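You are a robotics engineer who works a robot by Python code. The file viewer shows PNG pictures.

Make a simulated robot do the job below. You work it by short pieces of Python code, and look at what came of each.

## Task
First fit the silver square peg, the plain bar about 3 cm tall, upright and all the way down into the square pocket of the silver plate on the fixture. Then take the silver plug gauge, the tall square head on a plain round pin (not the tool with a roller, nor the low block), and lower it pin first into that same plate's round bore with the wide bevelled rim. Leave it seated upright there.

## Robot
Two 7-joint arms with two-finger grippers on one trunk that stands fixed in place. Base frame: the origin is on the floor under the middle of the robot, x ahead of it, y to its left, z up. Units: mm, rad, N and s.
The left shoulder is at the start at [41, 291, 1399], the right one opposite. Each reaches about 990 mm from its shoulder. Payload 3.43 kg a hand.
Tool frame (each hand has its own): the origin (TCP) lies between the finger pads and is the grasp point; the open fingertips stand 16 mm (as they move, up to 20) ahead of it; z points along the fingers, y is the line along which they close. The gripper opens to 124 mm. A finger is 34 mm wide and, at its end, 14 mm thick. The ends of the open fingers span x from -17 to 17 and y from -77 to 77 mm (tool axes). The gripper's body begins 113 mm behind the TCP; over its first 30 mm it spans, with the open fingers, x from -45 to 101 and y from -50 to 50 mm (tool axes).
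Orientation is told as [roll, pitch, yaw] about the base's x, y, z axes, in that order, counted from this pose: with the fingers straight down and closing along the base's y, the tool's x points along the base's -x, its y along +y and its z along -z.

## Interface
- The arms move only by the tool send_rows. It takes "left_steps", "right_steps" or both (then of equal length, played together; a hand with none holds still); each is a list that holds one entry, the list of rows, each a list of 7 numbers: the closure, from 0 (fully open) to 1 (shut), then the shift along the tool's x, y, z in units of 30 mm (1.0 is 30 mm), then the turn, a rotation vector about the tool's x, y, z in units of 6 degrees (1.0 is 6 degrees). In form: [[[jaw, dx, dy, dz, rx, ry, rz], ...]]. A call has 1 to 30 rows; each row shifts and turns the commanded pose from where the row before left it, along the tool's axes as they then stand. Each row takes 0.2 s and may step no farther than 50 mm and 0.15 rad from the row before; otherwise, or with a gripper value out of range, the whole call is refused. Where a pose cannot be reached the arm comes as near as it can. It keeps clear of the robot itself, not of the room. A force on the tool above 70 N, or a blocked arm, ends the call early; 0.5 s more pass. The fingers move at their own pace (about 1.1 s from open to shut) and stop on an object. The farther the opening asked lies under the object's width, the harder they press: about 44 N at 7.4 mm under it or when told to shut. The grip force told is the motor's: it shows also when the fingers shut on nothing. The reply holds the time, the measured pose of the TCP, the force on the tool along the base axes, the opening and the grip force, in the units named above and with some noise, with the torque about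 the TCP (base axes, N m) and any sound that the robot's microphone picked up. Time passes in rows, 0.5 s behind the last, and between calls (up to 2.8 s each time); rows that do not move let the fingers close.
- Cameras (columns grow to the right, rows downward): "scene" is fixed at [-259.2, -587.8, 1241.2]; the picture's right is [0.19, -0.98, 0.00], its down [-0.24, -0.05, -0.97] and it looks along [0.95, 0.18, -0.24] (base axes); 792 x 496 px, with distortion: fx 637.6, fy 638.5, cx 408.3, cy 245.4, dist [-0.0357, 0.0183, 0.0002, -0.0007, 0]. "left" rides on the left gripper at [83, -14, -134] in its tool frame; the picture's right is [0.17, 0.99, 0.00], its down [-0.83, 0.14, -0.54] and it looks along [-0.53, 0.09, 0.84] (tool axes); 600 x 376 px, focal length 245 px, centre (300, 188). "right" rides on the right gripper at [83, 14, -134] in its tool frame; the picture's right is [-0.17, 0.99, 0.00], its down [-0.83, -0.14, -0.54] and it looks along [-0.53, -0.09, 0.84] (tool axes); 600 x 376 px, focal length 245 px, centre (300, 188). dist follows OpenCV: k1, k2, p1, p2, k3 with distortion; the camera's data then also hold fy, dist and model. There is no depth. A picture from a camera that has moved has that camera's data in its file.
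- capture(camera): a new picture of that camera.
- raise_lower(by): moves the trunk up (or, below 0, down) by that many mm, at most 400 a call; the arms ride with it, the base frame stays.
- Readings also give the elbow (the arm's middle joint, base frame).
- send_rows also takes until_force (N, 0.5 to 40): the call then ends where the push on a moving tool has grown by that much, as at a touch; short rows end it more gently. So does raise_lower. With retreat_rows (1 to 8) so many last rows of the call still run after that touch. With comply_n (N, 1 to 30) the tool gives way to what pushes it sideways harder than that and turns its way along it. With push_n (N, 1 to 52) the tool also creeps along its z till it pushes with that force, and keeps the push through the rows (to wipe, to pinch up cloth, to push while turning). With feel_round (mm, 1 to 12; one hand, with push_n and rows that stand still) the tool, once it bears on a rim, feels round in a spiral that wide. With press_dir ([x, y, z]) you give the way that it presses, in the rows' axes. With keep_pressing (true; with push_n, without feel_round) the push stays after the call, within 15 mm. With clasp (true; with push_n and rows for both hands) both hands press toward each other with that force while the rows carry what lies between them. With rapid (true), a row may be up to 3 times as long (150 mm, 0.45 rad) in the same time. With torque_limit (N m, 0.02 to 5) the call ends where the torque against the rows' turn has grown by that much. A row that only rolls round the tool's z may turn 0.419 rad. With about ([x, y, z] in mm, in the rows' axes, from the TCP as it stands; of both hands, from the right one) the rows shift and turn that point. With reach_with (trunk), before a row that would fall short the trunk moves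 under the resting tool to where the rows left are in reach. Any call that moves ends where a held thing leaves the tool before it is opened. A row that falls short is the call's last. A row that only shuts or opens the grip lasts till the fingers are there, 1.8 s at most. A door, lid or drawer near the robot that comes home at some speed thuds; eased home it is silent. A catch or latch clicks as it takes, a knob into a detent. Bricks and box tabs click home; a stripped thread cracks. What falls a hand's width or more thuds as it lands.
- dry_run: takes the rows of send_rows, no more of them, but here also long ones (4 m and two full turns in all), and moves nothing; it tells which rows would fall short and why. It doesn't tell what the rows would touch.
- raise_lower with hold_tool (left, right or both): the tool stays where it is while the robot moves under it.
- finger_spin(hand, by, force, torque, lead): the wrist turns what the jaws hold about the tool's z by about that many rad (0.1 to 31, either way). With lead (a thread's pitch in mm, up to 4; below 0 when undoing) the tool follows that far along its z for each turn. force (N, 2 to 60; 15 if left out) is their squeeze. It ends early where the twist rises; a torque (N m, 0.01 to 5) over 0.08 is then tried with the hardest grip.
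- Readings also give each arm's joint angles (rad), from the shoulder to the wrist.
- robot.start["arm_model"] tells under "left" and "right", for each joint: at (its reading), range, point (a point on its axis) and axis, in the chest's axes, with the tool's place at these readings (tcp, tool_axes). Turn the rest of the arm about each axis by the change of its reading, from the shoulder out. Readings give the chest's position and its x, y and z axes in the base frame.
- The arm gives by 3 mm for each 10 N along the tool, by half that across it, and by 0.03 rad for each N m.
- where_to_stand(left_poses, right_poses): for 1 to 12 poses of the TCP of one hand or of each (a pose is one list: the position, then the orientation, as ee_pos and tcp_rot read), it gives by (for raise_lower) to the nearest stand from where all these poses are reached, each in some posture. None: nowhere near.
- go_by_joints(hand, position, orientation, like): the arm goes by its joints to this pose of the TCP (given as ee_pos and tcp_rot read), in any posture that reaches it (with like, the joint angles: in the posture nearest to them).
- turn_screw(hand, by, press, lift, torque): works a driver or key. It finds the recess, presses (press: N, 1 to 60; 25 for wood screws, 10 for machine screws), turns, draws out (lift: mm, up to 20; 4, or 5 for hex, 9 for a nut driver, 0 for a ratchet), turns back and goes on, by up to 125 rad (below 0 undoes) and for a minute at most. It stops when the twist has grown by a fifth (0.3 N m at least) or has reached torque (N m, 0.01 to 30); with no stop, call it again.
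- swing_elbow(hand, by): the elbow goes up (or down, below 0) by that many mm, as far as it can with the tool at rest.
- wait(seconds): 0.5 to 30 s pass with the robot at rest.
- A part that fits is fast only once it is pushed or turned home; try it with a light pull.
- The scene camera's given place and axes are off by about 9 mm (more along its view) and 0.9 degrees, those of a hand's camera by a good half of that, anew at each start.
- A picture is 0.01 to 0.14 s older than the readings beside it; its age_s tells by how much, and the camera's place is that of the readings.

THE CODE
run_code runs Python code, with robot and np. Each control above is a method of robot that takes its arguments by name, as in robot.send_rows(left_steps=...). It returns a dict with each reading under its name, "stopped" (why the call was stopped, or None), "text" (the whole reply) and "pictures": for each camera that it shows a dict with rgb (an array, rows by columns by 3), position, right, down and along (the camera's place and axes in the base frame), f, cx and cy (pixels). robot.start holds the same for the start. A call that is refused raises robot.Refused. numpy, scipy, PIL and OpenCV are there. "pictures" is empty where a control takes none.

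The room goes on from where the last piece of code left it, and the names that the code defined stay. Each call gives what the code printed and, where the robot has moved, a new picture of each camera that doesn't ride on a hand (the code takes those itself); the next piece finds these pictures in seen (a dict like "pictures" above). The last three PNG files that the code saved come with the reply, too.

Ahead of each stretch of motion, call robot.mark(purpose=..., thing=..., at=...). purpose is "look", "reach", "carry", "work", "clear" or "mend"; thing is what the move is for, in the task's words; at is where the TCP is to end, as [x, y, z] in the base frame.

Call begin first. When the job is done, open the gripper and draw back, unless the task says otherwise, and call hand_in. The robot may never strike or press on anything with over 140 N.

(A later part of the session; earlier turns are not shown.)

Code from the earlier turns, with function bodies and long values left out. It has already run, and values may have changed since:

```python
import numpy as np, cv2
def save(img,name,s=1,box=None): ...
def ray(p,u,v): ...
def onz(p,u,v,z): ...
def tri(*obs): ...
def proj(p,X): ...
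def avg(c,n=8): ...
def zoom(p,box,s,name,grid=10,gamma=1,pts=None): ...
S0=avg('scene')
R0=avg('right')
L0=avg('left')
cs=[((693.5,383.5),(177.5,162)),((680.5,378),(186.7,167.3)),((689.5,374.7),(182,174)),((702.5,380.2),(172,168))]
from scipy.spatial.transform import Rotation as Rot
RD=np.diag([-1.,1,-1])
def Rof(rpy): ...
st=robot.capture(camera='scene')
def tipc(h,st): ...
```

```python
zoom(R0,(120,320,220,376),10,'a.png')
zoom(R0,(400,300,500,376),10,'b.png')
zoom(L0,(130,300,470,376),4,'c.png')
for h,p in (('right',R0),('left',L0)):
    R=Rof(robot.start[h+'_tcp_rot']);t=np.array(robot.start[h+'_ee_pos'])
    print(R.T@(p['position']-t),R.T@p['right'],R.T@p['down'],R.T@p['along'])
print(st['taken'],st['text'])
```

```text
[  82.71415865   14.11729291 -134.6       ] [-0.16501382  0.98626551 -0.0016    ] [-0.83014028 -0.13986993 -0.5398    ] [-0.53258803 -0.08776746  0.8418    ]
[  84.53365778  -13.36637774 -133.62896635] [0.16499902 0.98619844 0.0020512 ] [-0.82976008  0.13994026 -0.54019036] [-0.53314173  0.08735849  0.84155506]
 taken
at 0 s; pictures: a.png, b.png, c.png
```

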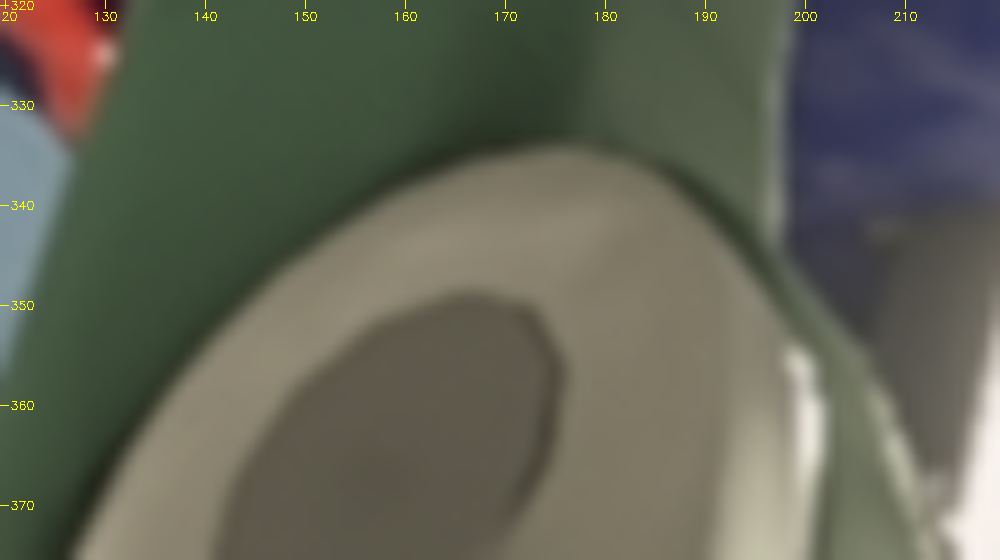

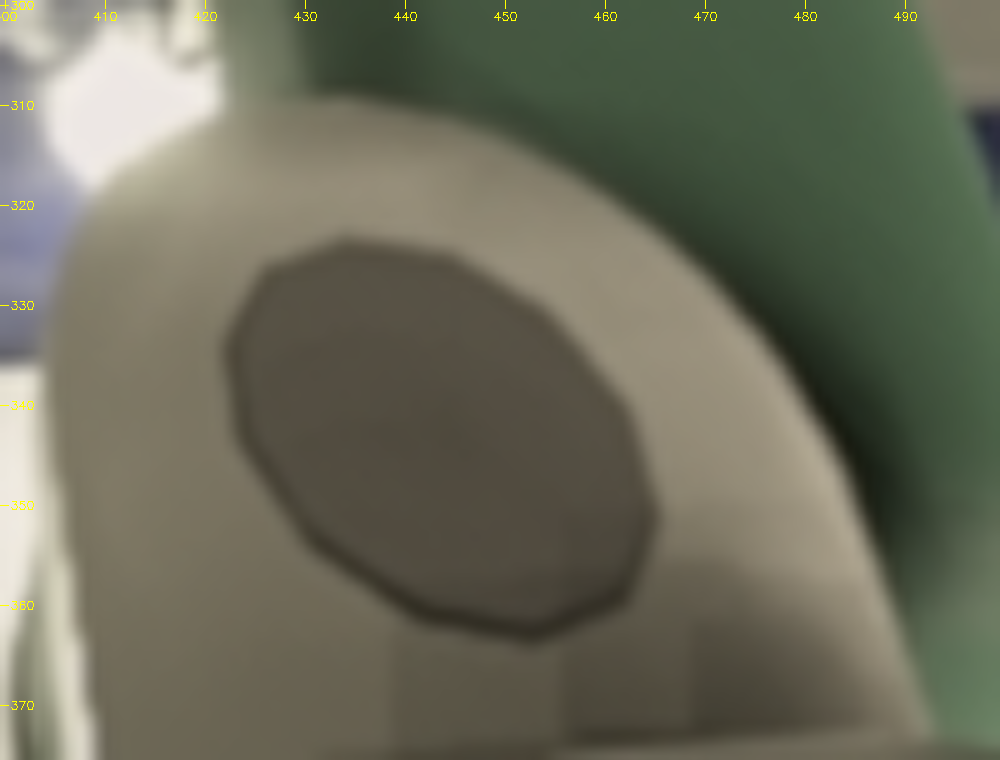

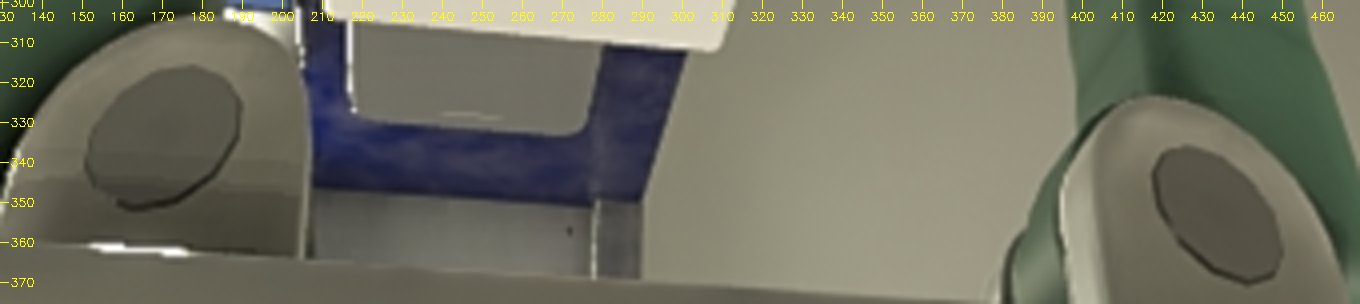

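```python
from scipy.optimize import least_squares
def camR(p):
    M=np.array([p['right'],p['down'],p['along']],float).T
    U,_,Vt=np.linalg.svd(M); return U@Vt
def corr(p,e):
    # e: 3 shift (camera axes), 3 rot (camera axes)
    R=camR(p); q=dict(p); q['position']=np.array(p['position'])+R@e[:3]
    R2=R@Rot.from_rotvec(e[3:]).as_matrix(); q['right'],q['down'],q['along']=R2.T
    return q
views={'S0':(S0,'scene'),'R0':(R0,'right'),'L0':(L0,'left')}
obs={
't1':dict(S0=(297.3,333.3),R0=(464,139.5),L0=(120.5,112)),
't2':dict(S0=(200.2,326),R0=(556.7,125),L0=(229.5,129)),
't3':dict(S0=(231.7,304),R0=(536.5,176.7),L0=(229,187.5)),
't4':dict(S0=(321,309.3),R0=(454.5,187.5),L0=(133.7,174.7)),
'w1':dict(S0=(258.3,245.3),R0=(546.2,245),L0=(216,265.2)),
'w2':dict(S0=(171.6,241.7),L0=(315,275.2)),
'w3':dict(S0=(177,298.7),L0=(311.7,232.2)),
'w4':dict(R0=(505.7,210),L0=(230.5,222.5)),
'tab':dict(S0=(320,347),R0=(440.3,157.2)),
'zero':dict(S0=(218.7,319.3),R0=(543.2,140),L0=(216.5,141)),
'bush':dict(S0=(166,335.5),R0=(580,130.7),L0=(283,150)),
'corner':dict(S0=(54.5,365.3),L0=(367,95.7)),
'basec':dict(S0=(421,330),R0=(371,199),L0=(51.5,163.5)),
'rackc':dict(S0=(420,310),R0=(377,212.5),L0=(46,181)),
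'bore':dict(S0=(496.5,312),R0=(322,229.5)),
'pocket':dict(S0=(497.5,304.5),R0=(324,241.5)),
'small':dict(S0=(499,297),R0=(326,253)),
'gauge':dict(S0=(433.5,288),R0=(372,235.5),L0=(27,206)),
'roller':dict(S0=(531,284.5),R0=(303,260.3)),
'low':dict(S0=(443,277.5),R0=(370,263.5),L0=(57,246.5)),
'pegtop':dict(S0=(691.5,379.1),R0=(179.5,167.8)),
'blue':dict(S0=(570,315),R0=(271.8,235.5)),
}
tool0={h:(Rof(robot.start[h+'_tcp_rot']),np.array(robot.start[h+'_ee_pos'])) for h in('left','right')}
mount={}
for h,s in(('right',1),('left',-1)):
    al=np.array([-0.5325,-s*0.0883,0.8418]);al/=np.linalg.norm(al)
    ri=np.cross([0,0,1],al)*-1; ri/=np.linalg.norm(ri)
    if ri[1]<0: ri=-ri
    mount[h]=(np.array([ri,np.cross(al,ri),al]).T,np.array([83,s*14,-134.]))
    print(mount[h])
def toolof(p,h):
    R=camR(p)@mount[h][0].T; return R,np.array(p['position'])-R@mount[h][1]
print(toolof(R0,'right'),toolof(L0,'left'))
hinge=[('S0','right',1,(453.2,48)),('S0','right',-1,(527.6,46.6)),('S0','left',1,(67,110.3)),('S0','left',-1,(117.2,110.3)),
('R0','right',1,(443.7,343.3)),('R0','right',-1,(158.5,366)),('L0','left',-1,(170.3,333.8)),('L0','left',1,(433.7,353))]
tips=[('S0','right',1,(424,163.5)),('S0','right',-1,(554,166)),('S0','left',1,(66,197.5)),('S0','left',-1,(150,199.5))]
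CI={'scene':0,'right':1,'left':2}
def BA(extra=None,verbose=True):
    names=list(obs)
    X0=[tri(*[(views[v][0],*uv) for v,uv in obs[n].items()])[0] for n in names]
    x0=np.r_[np.zeros(18),[20,38,-105],np.ravel(X0)]
    T0={'right':toolof(R0,'right'),'left':toolof(L0,'left')}
    def f(x):
        E=x[:18].reshape(3,6);hg=x[18:21];X=x[21:].reshape(-1,3)
        C={v:corr(p,E[CI[c]]) for v,(p,c) in views.items()}
        r=[]
        for n,Xi in zip(names,X):
            for v,uv in obs[n].items(): r+=list((proj(C[v],Xi)-uv)/0.5)
        for v,h,s,uv in hinge:
            R,t=T0[h]; r+=list((proj(C[v],t+R@(hg*[1,s,1]))-uv)/(0.5 if v=='S0' else 1.0))
        for v,h,s,uv in tips:
            R,t=T0[h]; r+=list((proj(C[v],t+R@np.array([-5,s*66,16]))-uv)/np.array([3,1.5]))
        r+=list(E[0]/np.array([5,5,8,.009,.009,.009]))
        for i in(1,2): r+=list(E[i]/np.array([3,3,4,.006,.006,.006]))
        if extra: r+=list(extra(dict(zip(names,X)),C))
        return np.array(r)
    s=least_squares(f,x0,loss='soft_l1',f_scale=2,x_scale='jac')
    cov=np.linalg.inv(s.jac.T@s.jac);sd=np.sqrt(np.diag(cov))
    E=s.x[:18].reshape(3,6);X=dict(zip(names,s.x[21:].reshape(-1,3)))
    if verbose:
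        print('cost',s.cost,len(s.fun)-len(s.x));print(np.round(E,4));print(np.round(sd[:18].reshape(3,6),4));print('hinge',s.x[18:21])
        for i,n in enumerate(names):
            print(n,np.round(X[n],1),np.round(sd[21+3*i:24+3*i],1),{v:np.round(proj(corr(views[v][0],E[CI[views[v][1]]]),X[n])-uv,1).tolist() for v,uv in obs[n].items()})
    return E,X
np.set_printoptions(suppress=True,linewidth=200)
def ex(X,C): 
    return [(X['t1'][2]-X[k][2])/.5 for k in('t2','t3','t4')]+[(X['bore'][2]-X[k][2])/.5 for k in('pocket','small')]+[(X['w2'][2]-X['w1'][2])/.5,(X['w3'][2]-X['w4'][2])/.5]
E,X=BA(ex)
```

```text
(array([[-0.16358778, -0.83046808, -0.53250522],
       [ 0.98652878, -0.13770954, -0.08830087],
       [-0.        , -0.53977667,  0.84180826]]), array([  83.,   14., -134.]))
(array([[ 0.16358778, -0.83046808, -0.53250522],
       [ 0.98652878,  0.13770954,  0.08830087],
       [-0.        , -0.53977667,  0.84180826]]), array([  83.,  -14., -134.]))
(array([[-9.99996842e-01,  2.49867326e-03,  2.68892937e-04],
       [ 2.49909889e-03,  9.99995606e-01,  1.59435448e-03],
       [-2.64907984e-04,  1.59502143e-03, -9.99998693e-01]]), array([ 436.50078813, -536.0937202 , 1185.39983222])) (array([[-9.99998984e-01, -1.41937811e-03, -1.32677386e-04],
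       [-1.41924871e-03,  9.99998522e-01, -9.70317093e-04],
       [ 1.34054437e-04, -9.70127805e-04, -9.99999520e-01]]), array([ 511.3622656 ,   -8.61224554, 1121.77535595]))
cost 17.904231356668934 72
[[-2.6567 -2.8236  1.3394  0.0134 -0.003   0.0044]
 [-0.5657  2.5164 -0.2781  0.0005  0.0045  0.0008]
 [-1.2704  2.2108 -5.5313  0.0013  0.0089 -0.0001]]
[[2.0677 2.5332 2.658  0.0034 0.0025 0.0016]
 [0.4729 1.766  1.6592 0.0034 0.0016 0.0021]
 [0.5425 1.7674 1.6675 0.004  0.0032 0.0025]]
hinge [  10.02371273   38.2006066  -104.79381591]
t1 [ 565.6 -257.5  907.1] [2.8 0.9 1.5] {'S0': [0.3, -0.4], 'R0': [0.5, 0.2], 'L0': [-0.1, -0.3]}
t2 [ 564.8 -103.9  907.2] [2.8 1.  1.4] {'S0': [0.3, 0.2], 'R0': [0.3, 0.3], 'L0': [0.2, -0.3]}
t3 [ 669.3 -103.1  907.2] [3.  1.1 1.5] {'S0': [-0.0, 0.2], 'R0': [-0.0, 0.1], 'L0': [0.1, -0.0]}
t4 [ 669.4 -257.9  907.4] [3.1 1.  1.5] {'S0': [-0.1, 0.4], 'R0': [-0.1, 0.6], 'L0': [0.1, -0.3]}
w1 [ 780.2 -105.7  981.5] [3.3 1.2 1.7] {'S0': [0.1, -0.0], 'R0': [0.1, -0.2], 'L0': [-0.0, 0.2]}
w2 [778.2  65.  981.6] [3.8 1.8 1.8] {'S0': [0.0, 0.1], 'L0': [0.0, 0.0]}
w3 [778.4  64.6 871.8] [4.1 2.  2.2] {'S0': [0.1, -0.1], 'L0': [0.1, -0.1]}
w4 [ 779.8 -106.6  871.8] [3.7 1.5 2.1] {'R0': [0.0, 0.0], 'L0': [-0.0, -0.0]}
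tab [ 618.2 -272.2  865.1] [3.4 1.2 2. ] {'S0': [0.1, 0.0], 'R0': [0.1, -0.0]}
zero [ 586.4 -122.4  911.5] [2.8 1.  1.5] {'S0': [-0.2, 0.1], 'R0': [-0.1, -0.4], 'L0': [-0.2, 0.4]}
bush [600.9 -21.  872.4] [3.  1.3 1.7] {'S0': [0.1, 0.0], 'R0': [0.1, -0.1], 'L0': [0.1, 0.0]}
corner [493.2  97.5 858.1] [2.8 1.5 1.6] {'S0': [0.2, 0.0], 'L0': [0.2, -0.1]}
basec [ 692.9 -416.7  874.7] [3.4 0.9 2.1] {'S0': [-0.3, 0.1], 'R0': [-0.3, -0.0], 'L0': [-0.1, 0.1]}
rackc [ 711.9 -411.   901.4] [3.4 1.  2. ] {'S0': [-0.7, 0.3], 'R0': [-0.5, 0.2], 'L0': [-0.2, 0.2]}
bore [ 746.7 -533.9  894.1] [4.  1.1 2.4] {'S0': [0.0, -0.1], 'R0': [-0.0, -0.0]}
pocket [ 785.8 -533.4  894.1] [4.2 1.1 2.4] {'S0': [0.1, -0.1], 'R0': [0.1, -0.1]}
small [ 826.4 -533.4  894.2] [4.5 1.2 2.5] {'S0': [-0.1, 0.1], 'R0': [-0.1, 0.1]}
gauge [ 746.7 -428.8  930.3] [3.5 1.  2.1] {'S0': [0.0, -0.4], 'R0': [-0.3, -0.8], 'L0': [0.1, 0.2]}
roller [ 805.5 -588.2  926.6] [4.8 1.3 2.7] {'S0': [0.1, -0.0], 'R0': [0.1, -0.0]}
low [ 856.8 -429.6  916.3] [4.  1.2 2.4] {'S0': [0.3, -0.0], 'R0': [0.3, -0.0], 'L0': [0.0, -0.1]}
pegtop [ 541.3 -793.4  890.5] [3.2 1.4 2. ] {'S0': [-0.2, 0.1], 'R0': [-0.3, 0.2]}
blue [ 742.2 -651.7  897.7] [4.2 1.3 2.6] {'S0': [0.0, -0.0], 'R0': [0.0, -0.0]}
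at 0 s; pictures: none, as the robot has not moved
```

```python
Sc=corr(S0,E[0]);Rc=corr(R0,E[1]);Lc=corr(L0,E[2])
cs=[((693.5,383.5),(177.5,162)),((680.5,378),(186.7,167.3)),((689.5,374.7),(182,174)),((702.5,380.2),(172,168))]
def sq(c):
    c=np.array(c)[:,:2];e=np.roll(c,-1,0)-c
    return c.mean(0).round(1),np.linalg.norm(e,axis=1).round(1),(np.degrees(np.arctan2(e[:,1],e[:,0]))%90).round(1)
print(sq([onz(Sc,*a,890.3) for a,b in cs]));print(sq([onz(Rc,*b,890.3) for a,b in cs]))
print('peg foot', [onz(Sc,*a,860) for a in((691,405.5),(678.7,400),(700.3,402))])
print('gauge',sq([onz(Lc,*a,930.3) for a in((23.7,199.7),(36,207.5),(29,212.3),(19.5,205))]))
print('pocket',sq([onz(Rc,*a,894) for a in((319,239),(328.5,238),(328.5,244),(319.5,245))]))
print('base', onz(Sc,421,330,874.7),onz(Sc,735,349.5,874.7))
for yaw in (0,np.pi/2,-np.pi/2):
    pg=yaw+ (np.radians(40) if yaw<=0 else np.radians(-50))
    poses=[[541,-793,895,0,0,pg],[786,-533,915,0,0,yaw],[786,-533,960,0,0,yaw],[747,-429,930,0,0,np.radians(40)],[747,-429,990,0,0,np.radians(40)],[747,-534,925,0,0,0]]
    r=robot.where_to_stand(right_poses=poses);print(yaw,r)
```

```text
(array([ 542.2, -793.8]), array([18.9, 18.4, 19.1, 18.1]), array([42.2, 42.3, 41.1, 41.6]))
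(array([ 541.3, -792.6]), array([19. , 20. , 21.2, 19.5]), array([42.6, 39.5, 40.4, 33. ]))
peg foot [array([ 529.31240589, -793.37137411,  860.        ]), array([ 542.39021603, -781.15113216,  860.        ]), array([ 541.32771473, -807.30272874,  860.        ])]
gauge (array([ 746.7, -428.9]), array([19.3, 20.3, 16.8, 17.2]), array([43.7, 39.6, 32.9, 48.4]))
pocket (array([ 786.1, -534. ]), array([22.7, 19.9, 21.9, 20.1]), array([88.5, 84.1, 89.1, 86.4]))
base [ 693.39142799 -417.01875586  874.7       ] [ 695.2365622  -890.18543132  874.7       ]
0 {'stopped': None, 'text': 'by: None', 'by': None, 'pictures': {}}
1.5707963267948966 {'stopped': None, 'text': 'by: None', 'by': None, 'pictures': {}}
-1.5707963267948966 {'stopped': None, 'text': 'by: None', 'by': None, 'pictures': {}}
at 0 s; pictures: scene
```

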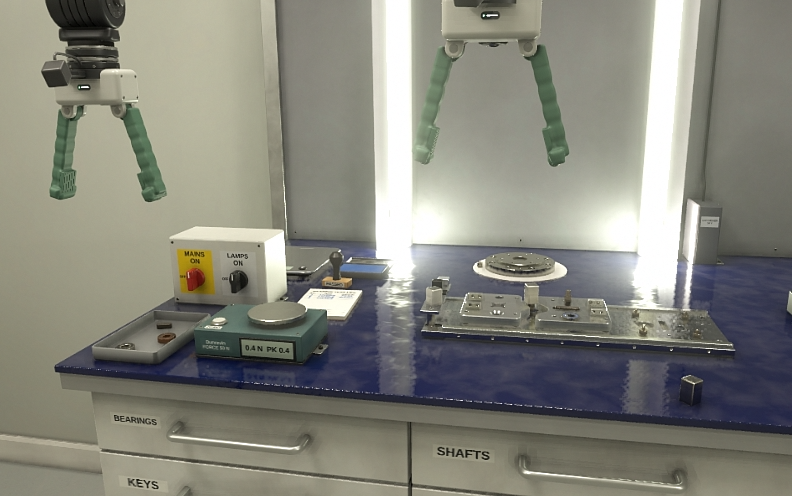

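```python
def wts(p,h='right'): return robot.where_to_stand(**{h+'_poses':p})['by']
for name,pos in(('peg',[541,-793,895]),('pocket',[786,-533,915]),('gauge',[747,-429,930]),('bore',[747,-534,925])):
    for pitch in (0,-15,-30):
        print(name,pitch,[(y,wts([pos+[0,np.radians(pitch),np.radians(y)]])) for y in(-90,-48,0,42,90)])
```

```text
peg 0 [(-90, -300.0), (-48, -300.0), (0, -300.0), (42, -300.0), (90, -300.0)]
peg -15 [(-90, -300.0), (-48, -300.0), (0, -300.0), (42, -300.0), (90, None)]
peg -30 [(-90, -200.0), (-48, -100.0), (0, -300.0), (42, -300.0), (90, None)]
pocket 0 [(-90, None), (-48, None), (0, None), (42, None), (90, None)]
pocket -15 [(-90, -400.0), (-48, -400.0), (0, -400.0), (42, -300.0), (90, None)]
pocket -30 [(-90, -300.0), (-48, -400.0), (0, -400.0), (42, -400.0), (90, None)]
gauge 0 [(-90, -300.0), (-48, -300.0), (0, -300.0), (42, -300.0), (90, -300.0)]
gauge -15 [(-90, -300.0), (-48, -300.0), (0, -300.0), (42, -300.0), (90, -300.0)]
gauge -30 [(-90, -100.0), (-48, -200.0), (0, -100.0), (42, -300.0), (90, -400.0)]
bore 0 [(-90, -300.0), (-48, -300.0), (0, -300.0), (42, -300.0), (90, -300.0)]
bore -15 [(-90, -400.0), (-48, -300.0), (0, -300.0), (42, -300.0), (90, -400.0)]
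bore -30 [(-90, -200.0), (-48, -200.0), (0, -200.0), (42, -400.0), (90, None)]
at 0 s; pictures: scene
```

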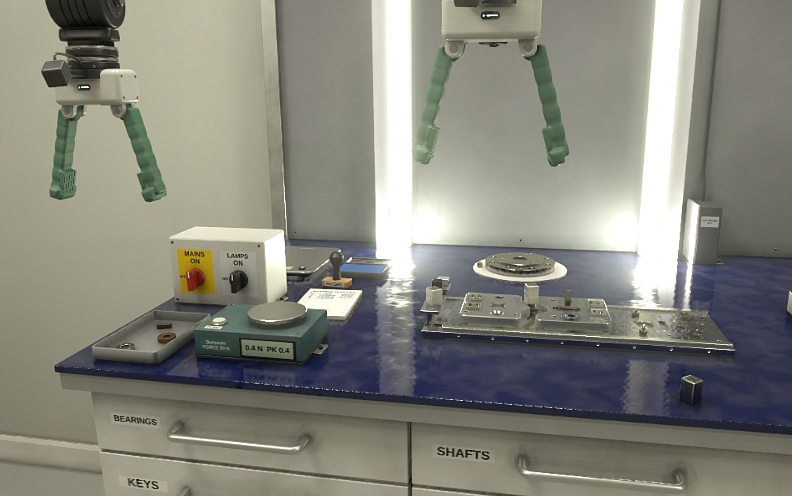

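```python
for pitch in (-3,-5,-8,-10,-12):
    print(pitch,[(y,z,wts([[790,-533,z,0,np.radians(pitch),np.radians(y)]])) for y in(0,) for z in (905,930,960)])
def rowsto(R0_,t0,R1,t1,jaw,n):
    rows=[];rv=Rot.from_matrix(R0_.T@R1).as_rotvec()/n;R=R0_.copy();d=(np.array(t1)-t0)/n
    for i in range(n):
        rows.append([jaw]+list(R.T@d/30)+list(rv/np.radians(6)));R=R@Rot.from_rotvec(rv).as_matrix()
    return rows
R_,t_=tool0['right']
r=robot.dry_run(right_steps=[rowsto(R_,t_,Rof([0,0,0]),[786,-533,915],0,10)]);print(r['text'])
r=robot.dry_run(right_steps=[rowsto(R_,t_,Rof([0,np.radians(-12),np.radians(42)]),[541,-793,895],0,10)]);print(r['text'])
r=robot.dry_run(right_steps=[rowsto(R_,t_,Rof([0,np.radians(-12),np.radians(-48)]),[541,-793,895],0,10)]);print(r['text'])
```

```text
-3 [(0, 905, -400.0), (0, 930, -400.0), (0, 960, None)]
-5 [(0, 905, -400.0), (0, 930, None), (0, 960, -400.0)]
-8 [(0, 905, -400.0), (0, 930, -300.0), (0, 960, -200.0)]
-10 [(0, 905, -400.0), (0, 930, -300.0), (0, 960, -300.0)]
-12 [(0, 905, -400.0), (0, 930, -300.0), (0, 960, -300.0)]
right hand would fall short: row 7, 8, 9, 10 (row 7: joint 1, 2 at its end (1 is at the shoulder); short by 35.0 mm and 0.0 rad; the last pose is in reach with the trunk moved by -150.0 mm; with reach_with the robot looks for a place from which the rows are in reach)
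right hand would fall short: row 9, 10 (row 9: joint 1 at its end (1 is at the shoulder); short by 19.0 mm and 0.035 rad; the last pose is in reach with the trunk moved by -150.0 mm; with reach_with the robot looks for a place from which the rows are in reach)
right hand would fall short: row 10 (row 10: joint 1, 7 at its end (1 is at the shoulder); short by 26.0 mm and 0.052 rad; another posture of the arm reaches the last pose; with reach_with the robot looks for a place from which the rows are in reach)
at 0 s; pictures: scene
```

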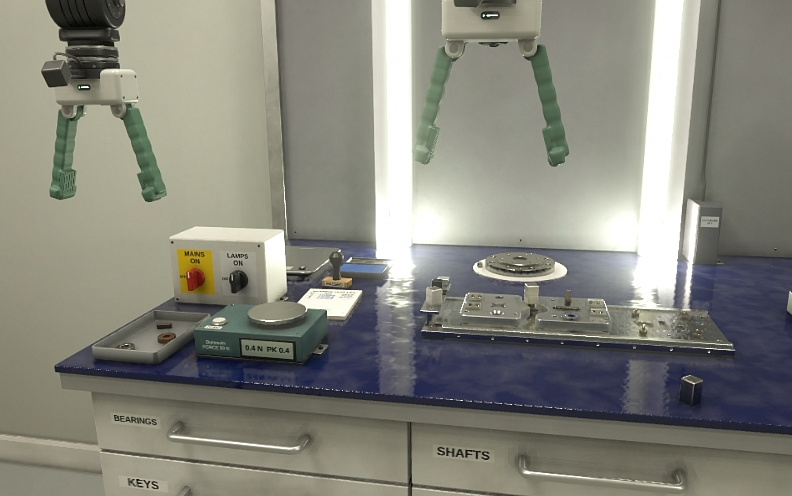

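```python
AM=robot.start['arm_model']
def fk(h,q,full=False):
    m=AM[h];R=np.eye(3);t=np.zeros(3);pts=[]
    for i in range(7):
        a=np.array(m['axis'][i]);a=a/np.linalg.norm(a);p=np.array(m['point'][i])
        pts.append(R@p+t)
        Ri=Rot.from_rotvec(a*(q[i]-m['at'][i])).as_matrix()
        t=t+R@(p-Ri@p);R=R@Ri
    out=(R@np.array(m['tool_axes']).T,R@np.array(m['tcp'])+t)
    return out+(pts,) if full else out
Cp=np.array(robot.start['chest position']);CR=np.array(robot.start['chest axes']).T
Rr,tr,pts=fk('right',robot.start['right_joint angles'],True)
print(CR@tr+Cp,np.round(CR@Rr,3));print([np.round(CR@p+Cp) for p in pts])
print([np.linalg.norm(pts[i+1]-pts[i]) for i in range(6)],np.linalg.norm(tr-pts[5]),np.linalg.norm(pts[3]-pts[1]),np.linalg.norm(pts[5]-pts[3]))
for z in (915,1000):
  for x in (700,740,780,820,860):
    r=robot.dry_run(right_steps=[rowsto(R_,t_,Rof([0,0,0]),[x,-533,z],0,4)]);print(x,z,r['text'][25:])
print(r.keys())
```

```text
[ 436.58993428 -536.71557184 1185.53465879] [[-1.    -0.001 -0.   ]
 [-0.001  1.     0.   ]
 [ 0.     0.    -1.   ]]
[array([  41., -217., 1399.]), array([  41., -292., 1399.]), array([  71., -383., 1463.]), array([ 171., -591., 1605.]), array([ 415., -509., 1503.]), array([ 437., -537., 1431.]), array([ 437., -537., 1376.])]
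[np.float64(75.0), np.float64(115.40931504865632), np.float64(271.27762532136717), np.float64(276.75216349651186), np.float64(80.24294361499962), np.float64(54.96044031846907)] 245.00508158437935 386.11651277340326 322.45229570797187
700 915 rt: row 4 (row 4: joint 1, 2 at its end (1 is at the shoulder); short by 84.0 mm and 0.0 rad; another posture of the arm reaches the last pose; with reach_with the robot looks for a place from which the rows are in reach)
740 915 rt: row 3, 4 (row 3: joint 1, 2 at its end (1 is at the shoulder); short by 22.0 mm and 0.0 rad; the last pose is in reach with the trunk moved by -50.0 mm; with reach_with the robot looks for a place from which the rows are in reach)
780 915 rt: row 3, 4 (row 3: joint 1, 2 at its end (1 is at the shoulder); short by 54.0 mm and 0.0 rad; the last pose is in reach with the trunk moved by -150.0 mm; with reach_with the robot looks for a place from which the rows are in reach)
820 915 rt: row 3, 4 (row 3: joint 1, 2 at its end (1 is at the shoulder); short by 86.0 mm and 0.0 rad; the last pose is in reach with the trunk moved by -350.0 mm; with reach_with the robot looks for a place from which the rows are in reach)
860 915 rt: row 3, 4 (row 3: joint 1, 2 at its end (1 is at the shoulder); short by 117.0 mm and 0.0 rad; no clear posture reaches the last pose from here; with reach_with the robot looks for a place from which the rows are in reach)
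700 1000 rt: row 4 (row 4: joint 1, 2 at its end (1 is at the shoulder); short by 56.0 mm and 0.0 rad; another posture of the arm reaches the last pose; with reach_with the robot looks for a place from which the rows are in reach)
740 1000 rt: row 3, 4 (row 3: joint 1, 2 at its end (1 is at the shoulder); short by 9.0 mm and 0.0 rad; the last pose is in reach with the trunk moved by -50.0 mm; with reach_with the robot looks for a place from which the rows are in reach)
780 1000 rt: row 3, 4 (row 3: joint 1, 2 at its end (1 is at the shoulder); short by 44.0 mm and 0.0 rad; the last pose is in reach with the trunk moved by -100.0 mm; with reach_with the robot looks for a place from which the rows are in reach)
820 1000 rt: row 3, 4 (row 3: joint 2 at its end (1 is at the shoulder); short by 79.0 mm and 0.0 rad; no clear posture reaches the last pose from here; with reach_with the robot looks for a place from which the rows are in reach)
860 1000 rt: row 3, 4 (row 3: joint 2 at its end (1 is at the shoulder); short by 110.0 mm and 0.0 rad; no clear posture reaches the last pose from here; with reach_with the robot looks for a place from which the rows are in reach)
dict_keys(['stopped', 'text', 'right hand would fall short', 'pictures'])
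at 0 s; pictures: scene
```

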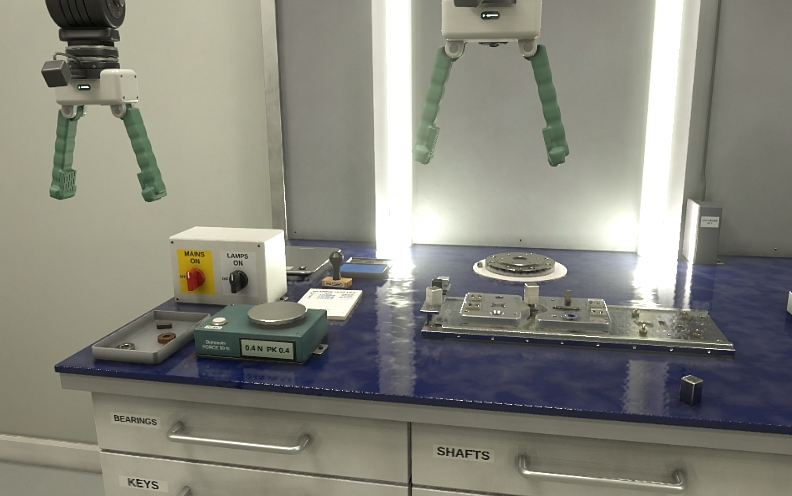

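```python
def lim(h): return np.array(AM[h]['range'])
def ik(h,R,t,q0,Cp,CR,w=0.0,qref=None):
    L=lim(h);Rt=CR.T@R;tt=CR.T@(np.array(t)-Cp)
    def f(q):
        Rq,tq=fk(h,q)
        r=np.r_[tq-tt,200*Rot.from_matrix(Rt.T@Rq).as_rotvec()]
        return np.r_[r,w*(q-(q0 if qref is None else qref))]
    s=least_squares(f,np.clip(q0,L[:,0]+1e-3,L[:,1]-1e-3),bounds=(L[:,0],L[:,1]),max_nfev=60)
    return s.x,np.linalg.norm(s.fun[:6])
def fam(h,R,t,Cp,CR,n=25,seed=0):
    rg=np.random.default_rng(seed);L=lim(h);out=[]
    for i in range(n):
        q,e=ik(h,R,t,rg.uniform(L[:,0],L[:,1]),Cp,CR,0.01)
        if e<0.5:
            el=CR@fk(h,q,True)[2][3]+Cp
            out.append((round(min((q-L[:,0]).min(),(L[:,1]-q).min()),2),q.round(2),el.round()))
    return sorted(out,key=lambda a:-a[0])
def RR(yaw,pitch=0): return Rof([0,np.radians(pitch),np.radians(yaw)])
def chest(dz,dx,pit): return Cp+[dx,0,dz],Rot.from_euler('y',pit,degrees=True).as_matrix()
for nm,R,t,ch in(('above peg now',RR(42,-12),[535,-797,1150],(Cp,CR)),('peg',RR(42,-12),[541,-793,900],chest(-200,70,28)),('pocket',RR(0,-12),[786,-533,915],chest(-200,70,28)),('gauge',RR(42,-12),[747,-429,930],chest(-200,70,28))):
    print(nm)
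    for o in fam('right',R,t,*ch)[:12]: print('  ',o)
```

```text
above peg now
   (np.float64(0.31), array([-0.74,  2.25, -0.02,  0.74, -0.46,  1.14,  1.17]), array([ 265., -591., 1496.]))
   (np.float64(0.31), array([-0.75,  2.25,  0.01,  0.73, -0.5 ,  1.14,  1.13]), array([ 266., -591., 1494.]))
   (np.float64(0.31), array([-0.85,  2.25,  0.17,  0.61, -0.77,  1.15,  0.89]), array([ 278., -587., 1475.]))
   (np.float64(0.28), array([-0.75,  2.29, -0.38,  0.75,  0.42,  1.14,  1.88]), array([ 266., -590., 1498.]))
   (np.float64(0.17), array([ 1.57,  0.87,  0.67,  0.31, -1.03, -1.84, -0.7 ]), array([ 270., -600., 1357.]))
   (np.float64(0.03), array([ 1.4 ,  0.76,  0.28,  0.66,  0.67, -1.98, -2.15]), array([ 300., -563., 1306.]))
   (np.float64(0.02), array([ 1.33,  0.72,  0.54,  0.8 ,  0.13, -1.98, -1.71]), array([ 296., -557., 1283.]))
   (np.float64(0.02), array([ 1.75,  0.95,  0.33,  0.06, -1.03, -1.61, -0.68]), array([ 257., -612., 1406.]))
   (np.float64(0.01), array([ 1.84,  0.77,  0.2 ,  0.04,  1.02, -1.6 , -2.52]), array([ 314., -564., 1426.]))
   (np.float64(0.0), array([ 1.84,  0.77,  0.2 ,  0.03,  1.02, -1.59, -2.52]), array([ 313., -565., 1427.]))
peg
   (np.float64(0.5), array([-0.41,  2.07,  0.15,  0.96, -0.83,  0.85,  0.84]), array([ 277., -627., 1288.]))
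   (np.float64(0.49), array([-0.39,  2.08,  0.1 ,  0.97, -0.77,  0.86,  0.88]), array([ 277., -626., 1292.]))
   (np.float64(0.32), array([-0.58,  2.02,  0.53,  0.81, -1.15,  0.73,  0.58]), array([ 282., -632., 1258.]))
   (np.float64(0.22), array([-0.7 ,  2.34, -0.89,  0.78,  1.19,  0.7 ,  2.38]), array([ 350., -585., 1270.]))
   (np.float64(0.13), array([2.36, 0.8 , 2.17, 0.67, 1.34, 0.6 , 2.52]), array([ 351., -588., 1252.]))
   (np.float64(0.01), array([ 2.28,  1.12, -2.02,  0.55, -1.46,  0.47,  0.27]), array([ 302., -626., 1223.]))
   (np.float64(0.01), array([ 2.27,  1.12, -2.02,  0.55, -1.46,  0.47,  0.27]), array([ 302., -626., 1223.]))
   (np.float64(0.0), array([ 2.27,  1.12, -2.  ,  0.54, -1.47,  0.46,  0.26]), array([ 303., -625., 1222.]))
   (np.float64(0.0), array([ 2.27,  1.12, -2.  ,  0.54, -1.47,  0.46,  0.26]), array([ 303., -625., 1222.]))
   (np.float64(0.0), array([2.28, 0.82, 2.07, 0.53, 1.47, 0.46, 2.65]), array([ 349., -593., 1234.]))
pocket
   (np.float64(0.32), array([ 2.32,  0.17,  2.24,  0.8 ,  1.08,  0.49, -2.65]), array([ 478., -380., 1273.]))
   (np.float64(0.26), array([ 2.34,  0.59, -2.3 ,  0.81, -1.07,  0.5 ,  1.9 ]), array([ 435., -487., 1266.]))
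   (np.float64(0.14), array([ 1.49,  0.26,  0.39,  1.03, -0.36, -1.87, -0.11]), array([ 436., -402., 1021.]))
   (np.float64(0.08), array([ 2.15,  0.59, -1.7 ,  0.56, -1.38,  0.12,  1.55]), array([ 445., -481., 1223.]))
   (np.float64(0.0), array([-0.75,  2.57,  0.68,  0.88, -0.94,  0.58,  2.02]), array([ 433., -484., 1281.]))
   (np.float64(0.0), array([ 2.08,  0.57, -1.39,  0.44, -1.46, -0.14,  1.41]), array([ 450., -474., 1209.]))
   (np.float64(0.0), array([ 1.82,  0.22,  0.16,  0.43,  1.47, -1.53, -1.74]), array([ 481., -382., 1138.]))
   (np.float64(0.0), array([-0.75,  2.57,  0.68,  0.88, -0.94,  0.58,  2.02]), array([ 433., -484., 1281.]))
   (np.float64(0.0), array([-0.75,  2.57,  0.68,  0.88, -0.94,  0.58,  2.02]), array([ 433., -484., 1281.]))
   (np.float64(0.0), array([ 1.77,  0.46,  0.21,  0.44, -1.46, -1.55,  0.97]), array([ 447., -467., 1129.]))
   (np.float64(0.0), array([ 2.08,  0.57, -1.39,  0.44, -1.46, -0.14,  1.41]), array([ 450., -474., 1209.]))
gauge
   (np.float64(0.37), array([ 2.42,  0.66, -2.2 ,  1.16, -1.09,  0.47,  1.39]), array([ 415., -508., 1291.]))
   (np.float64(0.03), array([-0.62,  2.53,  0.69,  1.22, -0.87,  0.58,  1.54]), array([ 413., -496., 1320.]))
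   (np.float64(0.02), array([ 2.36, -0.06,  2.08,  1.07,  1.32,  0.29,  2.98]), array([ 483., -298., 1294.]))
   (np.float64(0.02), array([ 2.36, -0.06,  2.07,  1.07,  1.32,  0.28,  2.99]), array([ 483., -298., 1294.]))
   (np.float64(0.01), array([ 2.16,  0.7 , -1.6 ,  1.01, -1.45,  0.13,  1.16]), array([ 422., -516., 1226.]))
   (np.float64(0.01), array([-0.58,  2.56,  0.58,  1.24, -0.77,  0.62,  1.61]), array([ 413., -488., 1332.]))
   (np.float64(0.01), array([ 2.35, -0.06,  2.06,  1.07,  1.33,  0.28,  2.99]), array([ 483., -297., 1293.]))
   (np.float64(0.0), array([-0.57,  2.57,  0.56,  1.25, -0.75,  0.62,  1.62]), array([ 413., -487., 1334.]))
   (np.float64(0.0), array([ 2.15,  0.7 , -1.57,  1.  , -1.47,  0.11,  1.15]), array([ 423., -516., 1224.]))
   (np.float64(0.0), array([ 2.15,  0.7 , -1.57,  1.  , -1.47,  0.11,  1.15]), array([ 423., -516., 1224.]))
   (np.float64(0.0), array([ 2.15,  0.7 , -1.57,  1.  , -1.47,  0.11,  1.15]), array([ 423., -516., 1224.]))
   (np.float64(0.0), array([ 2.15,  0.7 , -1.57,  1.  , -1.47,  0.11,  1.15]), array([ 423., -516., 1224.]))
at 0 s; pictures: none, as the robot has not moved
```

```python
import re
def hint(R,t):
    r=robot.dry_run(right_steps=[rowsto(R_,t_,R,t,0,1)]);tx=r['text']
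    m=re.search(r'trunk moved by (-?[\d.]+)',tx)
    if m: return float(m.group(1))
    if 'another posture' in tx or 'fall short' not in tx: return 0
    return None
for z,y in((915,-533),(700,-533)):
    print(z,[(x,hint(RR(0,0),[x,y,z])) for x in range(600,860,15)])
for yaw in(42,-48):
    for z in (1185,1150):
        R=RR(yaw,-12);tgt=np.array([541,-793,900])-R[:,2]*60;tgt[2]=z
        print(yaw,tgt.round(),robot.dry_run(right_steps=[rowsto(R_,t_,R,tgt,0,10)])['text'])
        print(fam('right',R,tgt,Cp,CR,12)[:2])
```

```text
915 [(600, 0), (615, 0), (630, 0), (645, 0), (660, 0), (675, 0), (690, 0), (705, -100.0), (720, -150.0), (735, -50.0), (750, -100.0), (765, -100.0), (780, -150.0), (795, -200.0), (810, -300.0), (825, -400.0), (840, None), (855, None)]
700 [(600, -100.0), (615, -100.0), (630, -150.0), (645, -150.0), (660, -150.0), (675, -200.0), (690, -200.0), (705, -250.0), (720, -150.0), (735, -300.0), (750, -200.0), (765, -350.0), (780, -400.0), (795, -300.0), (810, -350.0), (825, -350.0), (840, -400.0), (855, -450.0)]
42 [ 532. -801. 1185.] every row is in reach
[(np.float64(0.29), array([-0.75,  2.27, -0.44,  0.64,  0.67,  1.22,  2.1 ]), array([ 260., -595., 1496.])), (np.float64(0.29), array([-0.67,  2.28, -0.12,  0.74, -0.4 ,  1.2 ,  1.22]), array([ 261., -587., 1515.]))]
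42 [ 532. -801. 1150.] every row is in reach
[(np.float64(0.32), array([-0.75,  2.25, -0.02,  0.73, -0.45,  1.15,  1.16]), array([ 264., -592., 1494.])), (np.float64(0.29), array([-0.75,  2.28, -0.37,  0.75,  0.39,  1.15,  1.84]), array([ 263., -592., 1497.]))]
-48 [ 533. -784. 1185.] every row is in reach
[(np.float64(0.41), array([ 2.31,  0.44,  1.98,  1.03,  1.06,  0.53, -2.33]), array([ 349., -481., 1535.])), (np.float64(0.37), array([-0.55,  2.19,  0.33,  1.02, -1.09,  0.5 ,  2.41]), array([ 234., -598., 1533.]))]
-48 [ 533. -784. 1150.] every row is in reach
[(np.float64(0.39), array([ 2.23,  0.43,  1.97,  1.02,  1.08,  0.44, -2.3 ]), array([ 360., -481., 1509.])), (np.float64(0.06), array([-0.51,  2.4 , -0.27,  1.19, -0.36,  0.69,  2.94]), array([ 263., -557., 1571.]))]
at 0 s; pictures: scene
```

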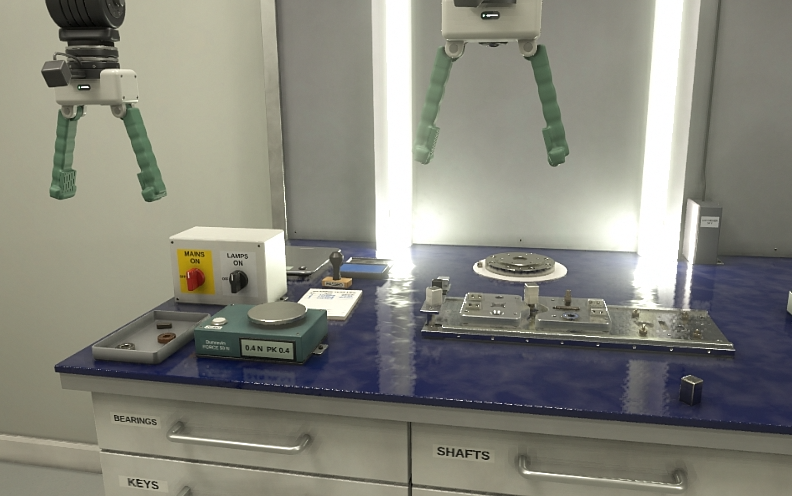

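```python
from scipy.spatial.transform import Slerp
from scipy.interpolate import CubicSpline, PchipInterpolator
def cur(h='right'):
    p=robot.capture(camera=h)['pictures'][h]; return toolof(p,h)
def rpy(R): return np.degrees(Rot.from_matrix(R@RD).as_euler('xyz')).round(2)
def torows(R,t,poses):
    rows=[]
    for R1,t1,j in poses:
        rows.append([float(j)]+list(map(float,R.T@(t1-t)/30))+list(map(float,Rot.from_matrix(R.T@R1).as_rotvec()/np.radians(6))))
        R,t=R1,t1
    return rows
def line(R0_,t0,R1,t1,j0,j1,n,ease=True):
    sl=Slerp([0,1],Rot.from_matrix([R0_,R1]));out=[]
    for i in range(1,n+1):
        s=i/n
        if ease: s=.5*s+.5*(.5-.5*np.cos(np.pi*s))
        out.append((sl(s).as_matrix(),t0+(np.array(t1,float)-t0)*s,j0+(j1-j0)*s))
    return out
def show(r):
    print('stopped',r['stopped']);print(r['text'])
R,t=cur();R1=RR(-48.2,-12);t1=np.array([535,-786,1185.])
rows=torows(R,t,line(R,t,R1,t1,0,.55,9))
print(robot.dry_run(right_steps=[rows])['text'])
robot.mark(purpose='reach',thing='silver square peg',at=[541,-793,898])
r=robot.send_rows(right_steps=[rows]);show(r)
R1v=avg('right');print(toolof(R1v,'right')[1],rpy(toolof(R1v,'right')[0]))
save(R1v['rgb'],'r.png',2)
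```

```text
every row is in reach
stopped None
t: 2.3
left_ee_pos: [513.3, -9.2, 1122.0]
left_tcp_rot: [0.001, 0.001, 0.0]
left_wrist_force: [0.1, -0.3, -0.2]
left_moment: [-0.01, 0.02, -0.01]
left_grip_width: 124.2
left_grasp_force: 0.0
left_joint angles: [2.049, -0.017, -1.71, 1.41, -1.461, 0.213, 2.997]
left_elbow: [419.4, 252.9, 1467.2]
right_ee_pos: [536.2, -785.7, 1185.3]
right_tcp_rot: [-0.003, -0.209, -0.84]
right_wrist_force: [-0.6, 0.9, -0.2]
right_moment: [0.0, 0.01, 0.06]
right_grip_width: 55.5
right_grasp_force: 0.0
right_joint angles: [-0.538, 2.239, 0.218, 1.019, -0.997, 0.578, 2.482]
right_elbow: [240.3, -586.3, 1543.0]
right joints allow a turn about the tool's z of: [0.698, -6.283]
trunk travel left (down, up): [-544.0, 47.0]
chest position: [22.7, -0.9, 1404.6]
chest axes: [[0.9593, 0.0, -0.2824], [0.0, 1.0, 0.0001], [0.2824, -0.0001, 0.9593]]
[ 536.45167452 -786.00720931 1184.84215007] [ -0.15 -11.96 -48.31]
at 2 s; pictures: scene, r.png
```

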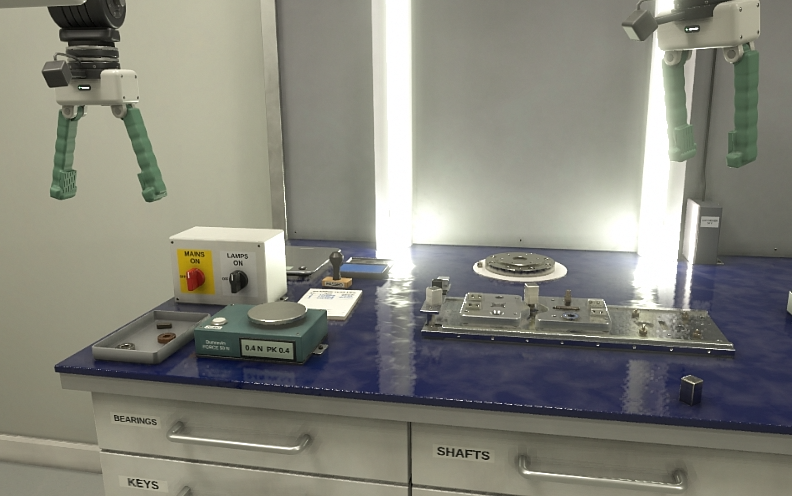

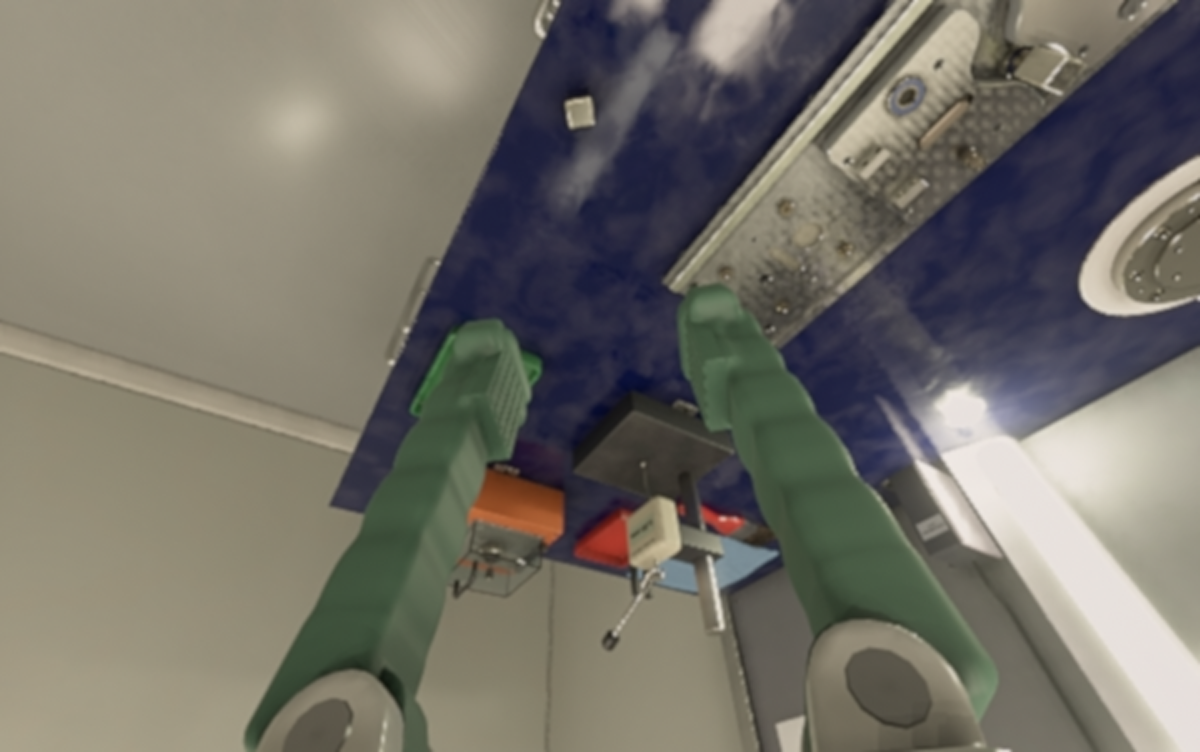

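```python
S1=avg('scene');T1=toolof(R1v,'right')
r=robot.raise_lower(by=-230,hold_tool='left');show(r)
R2v=avg('right');T2=toolof(R2v,'right');print(T2[1],rpy(T2[0]));S2=avg('scene')
save(R2v['rgb'],'r.png',2)
```

```text
stopped None
t: 3.2
left_ee_pos: [513.2, -8.9, 1122.6]
left_tcp_rot: [0.001, 0.0, 0.0]
left_wrist_force: [0.4, 0.3, 0.1]
left_moment: [0.02, -0.02, -0.01]
left_grip_width: 124.2
left_grasp_force: 0.0
left_joint angles: [2.1, -0.012, -1.71, 1.435, -1.459, 0.234, 3.016]
left_elbow: [422.4, 250.5, 1465.3]
left hand out of reach, approached as far as the arm can: row 1
right_ee_pos: [535.0, -785.4, 1177.4]
right_tcp_rot: [-0.004, -0.213, -0.839]
right_wrist_force: [1.0, -0.2, 0.1]
right_moment: [-0.01, -0.02, -0.01]
right_grip_width: 55.5
right_grasp_force: 0.0
right_joint angles: [-0.482, 2.231, 0.204, 1.051, -0.998, 0.56, 2.487]
right_elbow: [238.8, -590.2, 1534.4]
trunk travel left (down, up): [-535.0, 56.0]
chest position: [27.0, 0.9, 1394.7]
chest axes: [[0.9521, 0.0, -0.3057], [0.0, 1.0, -0.0001], [0.3057, 0.0001, 0.9521]]
[ 534.45659803 -786.27050129 1176.27382571] [ -0.2  -12.18 -48.18]
at 3 s; pictures: scene, r.png
```

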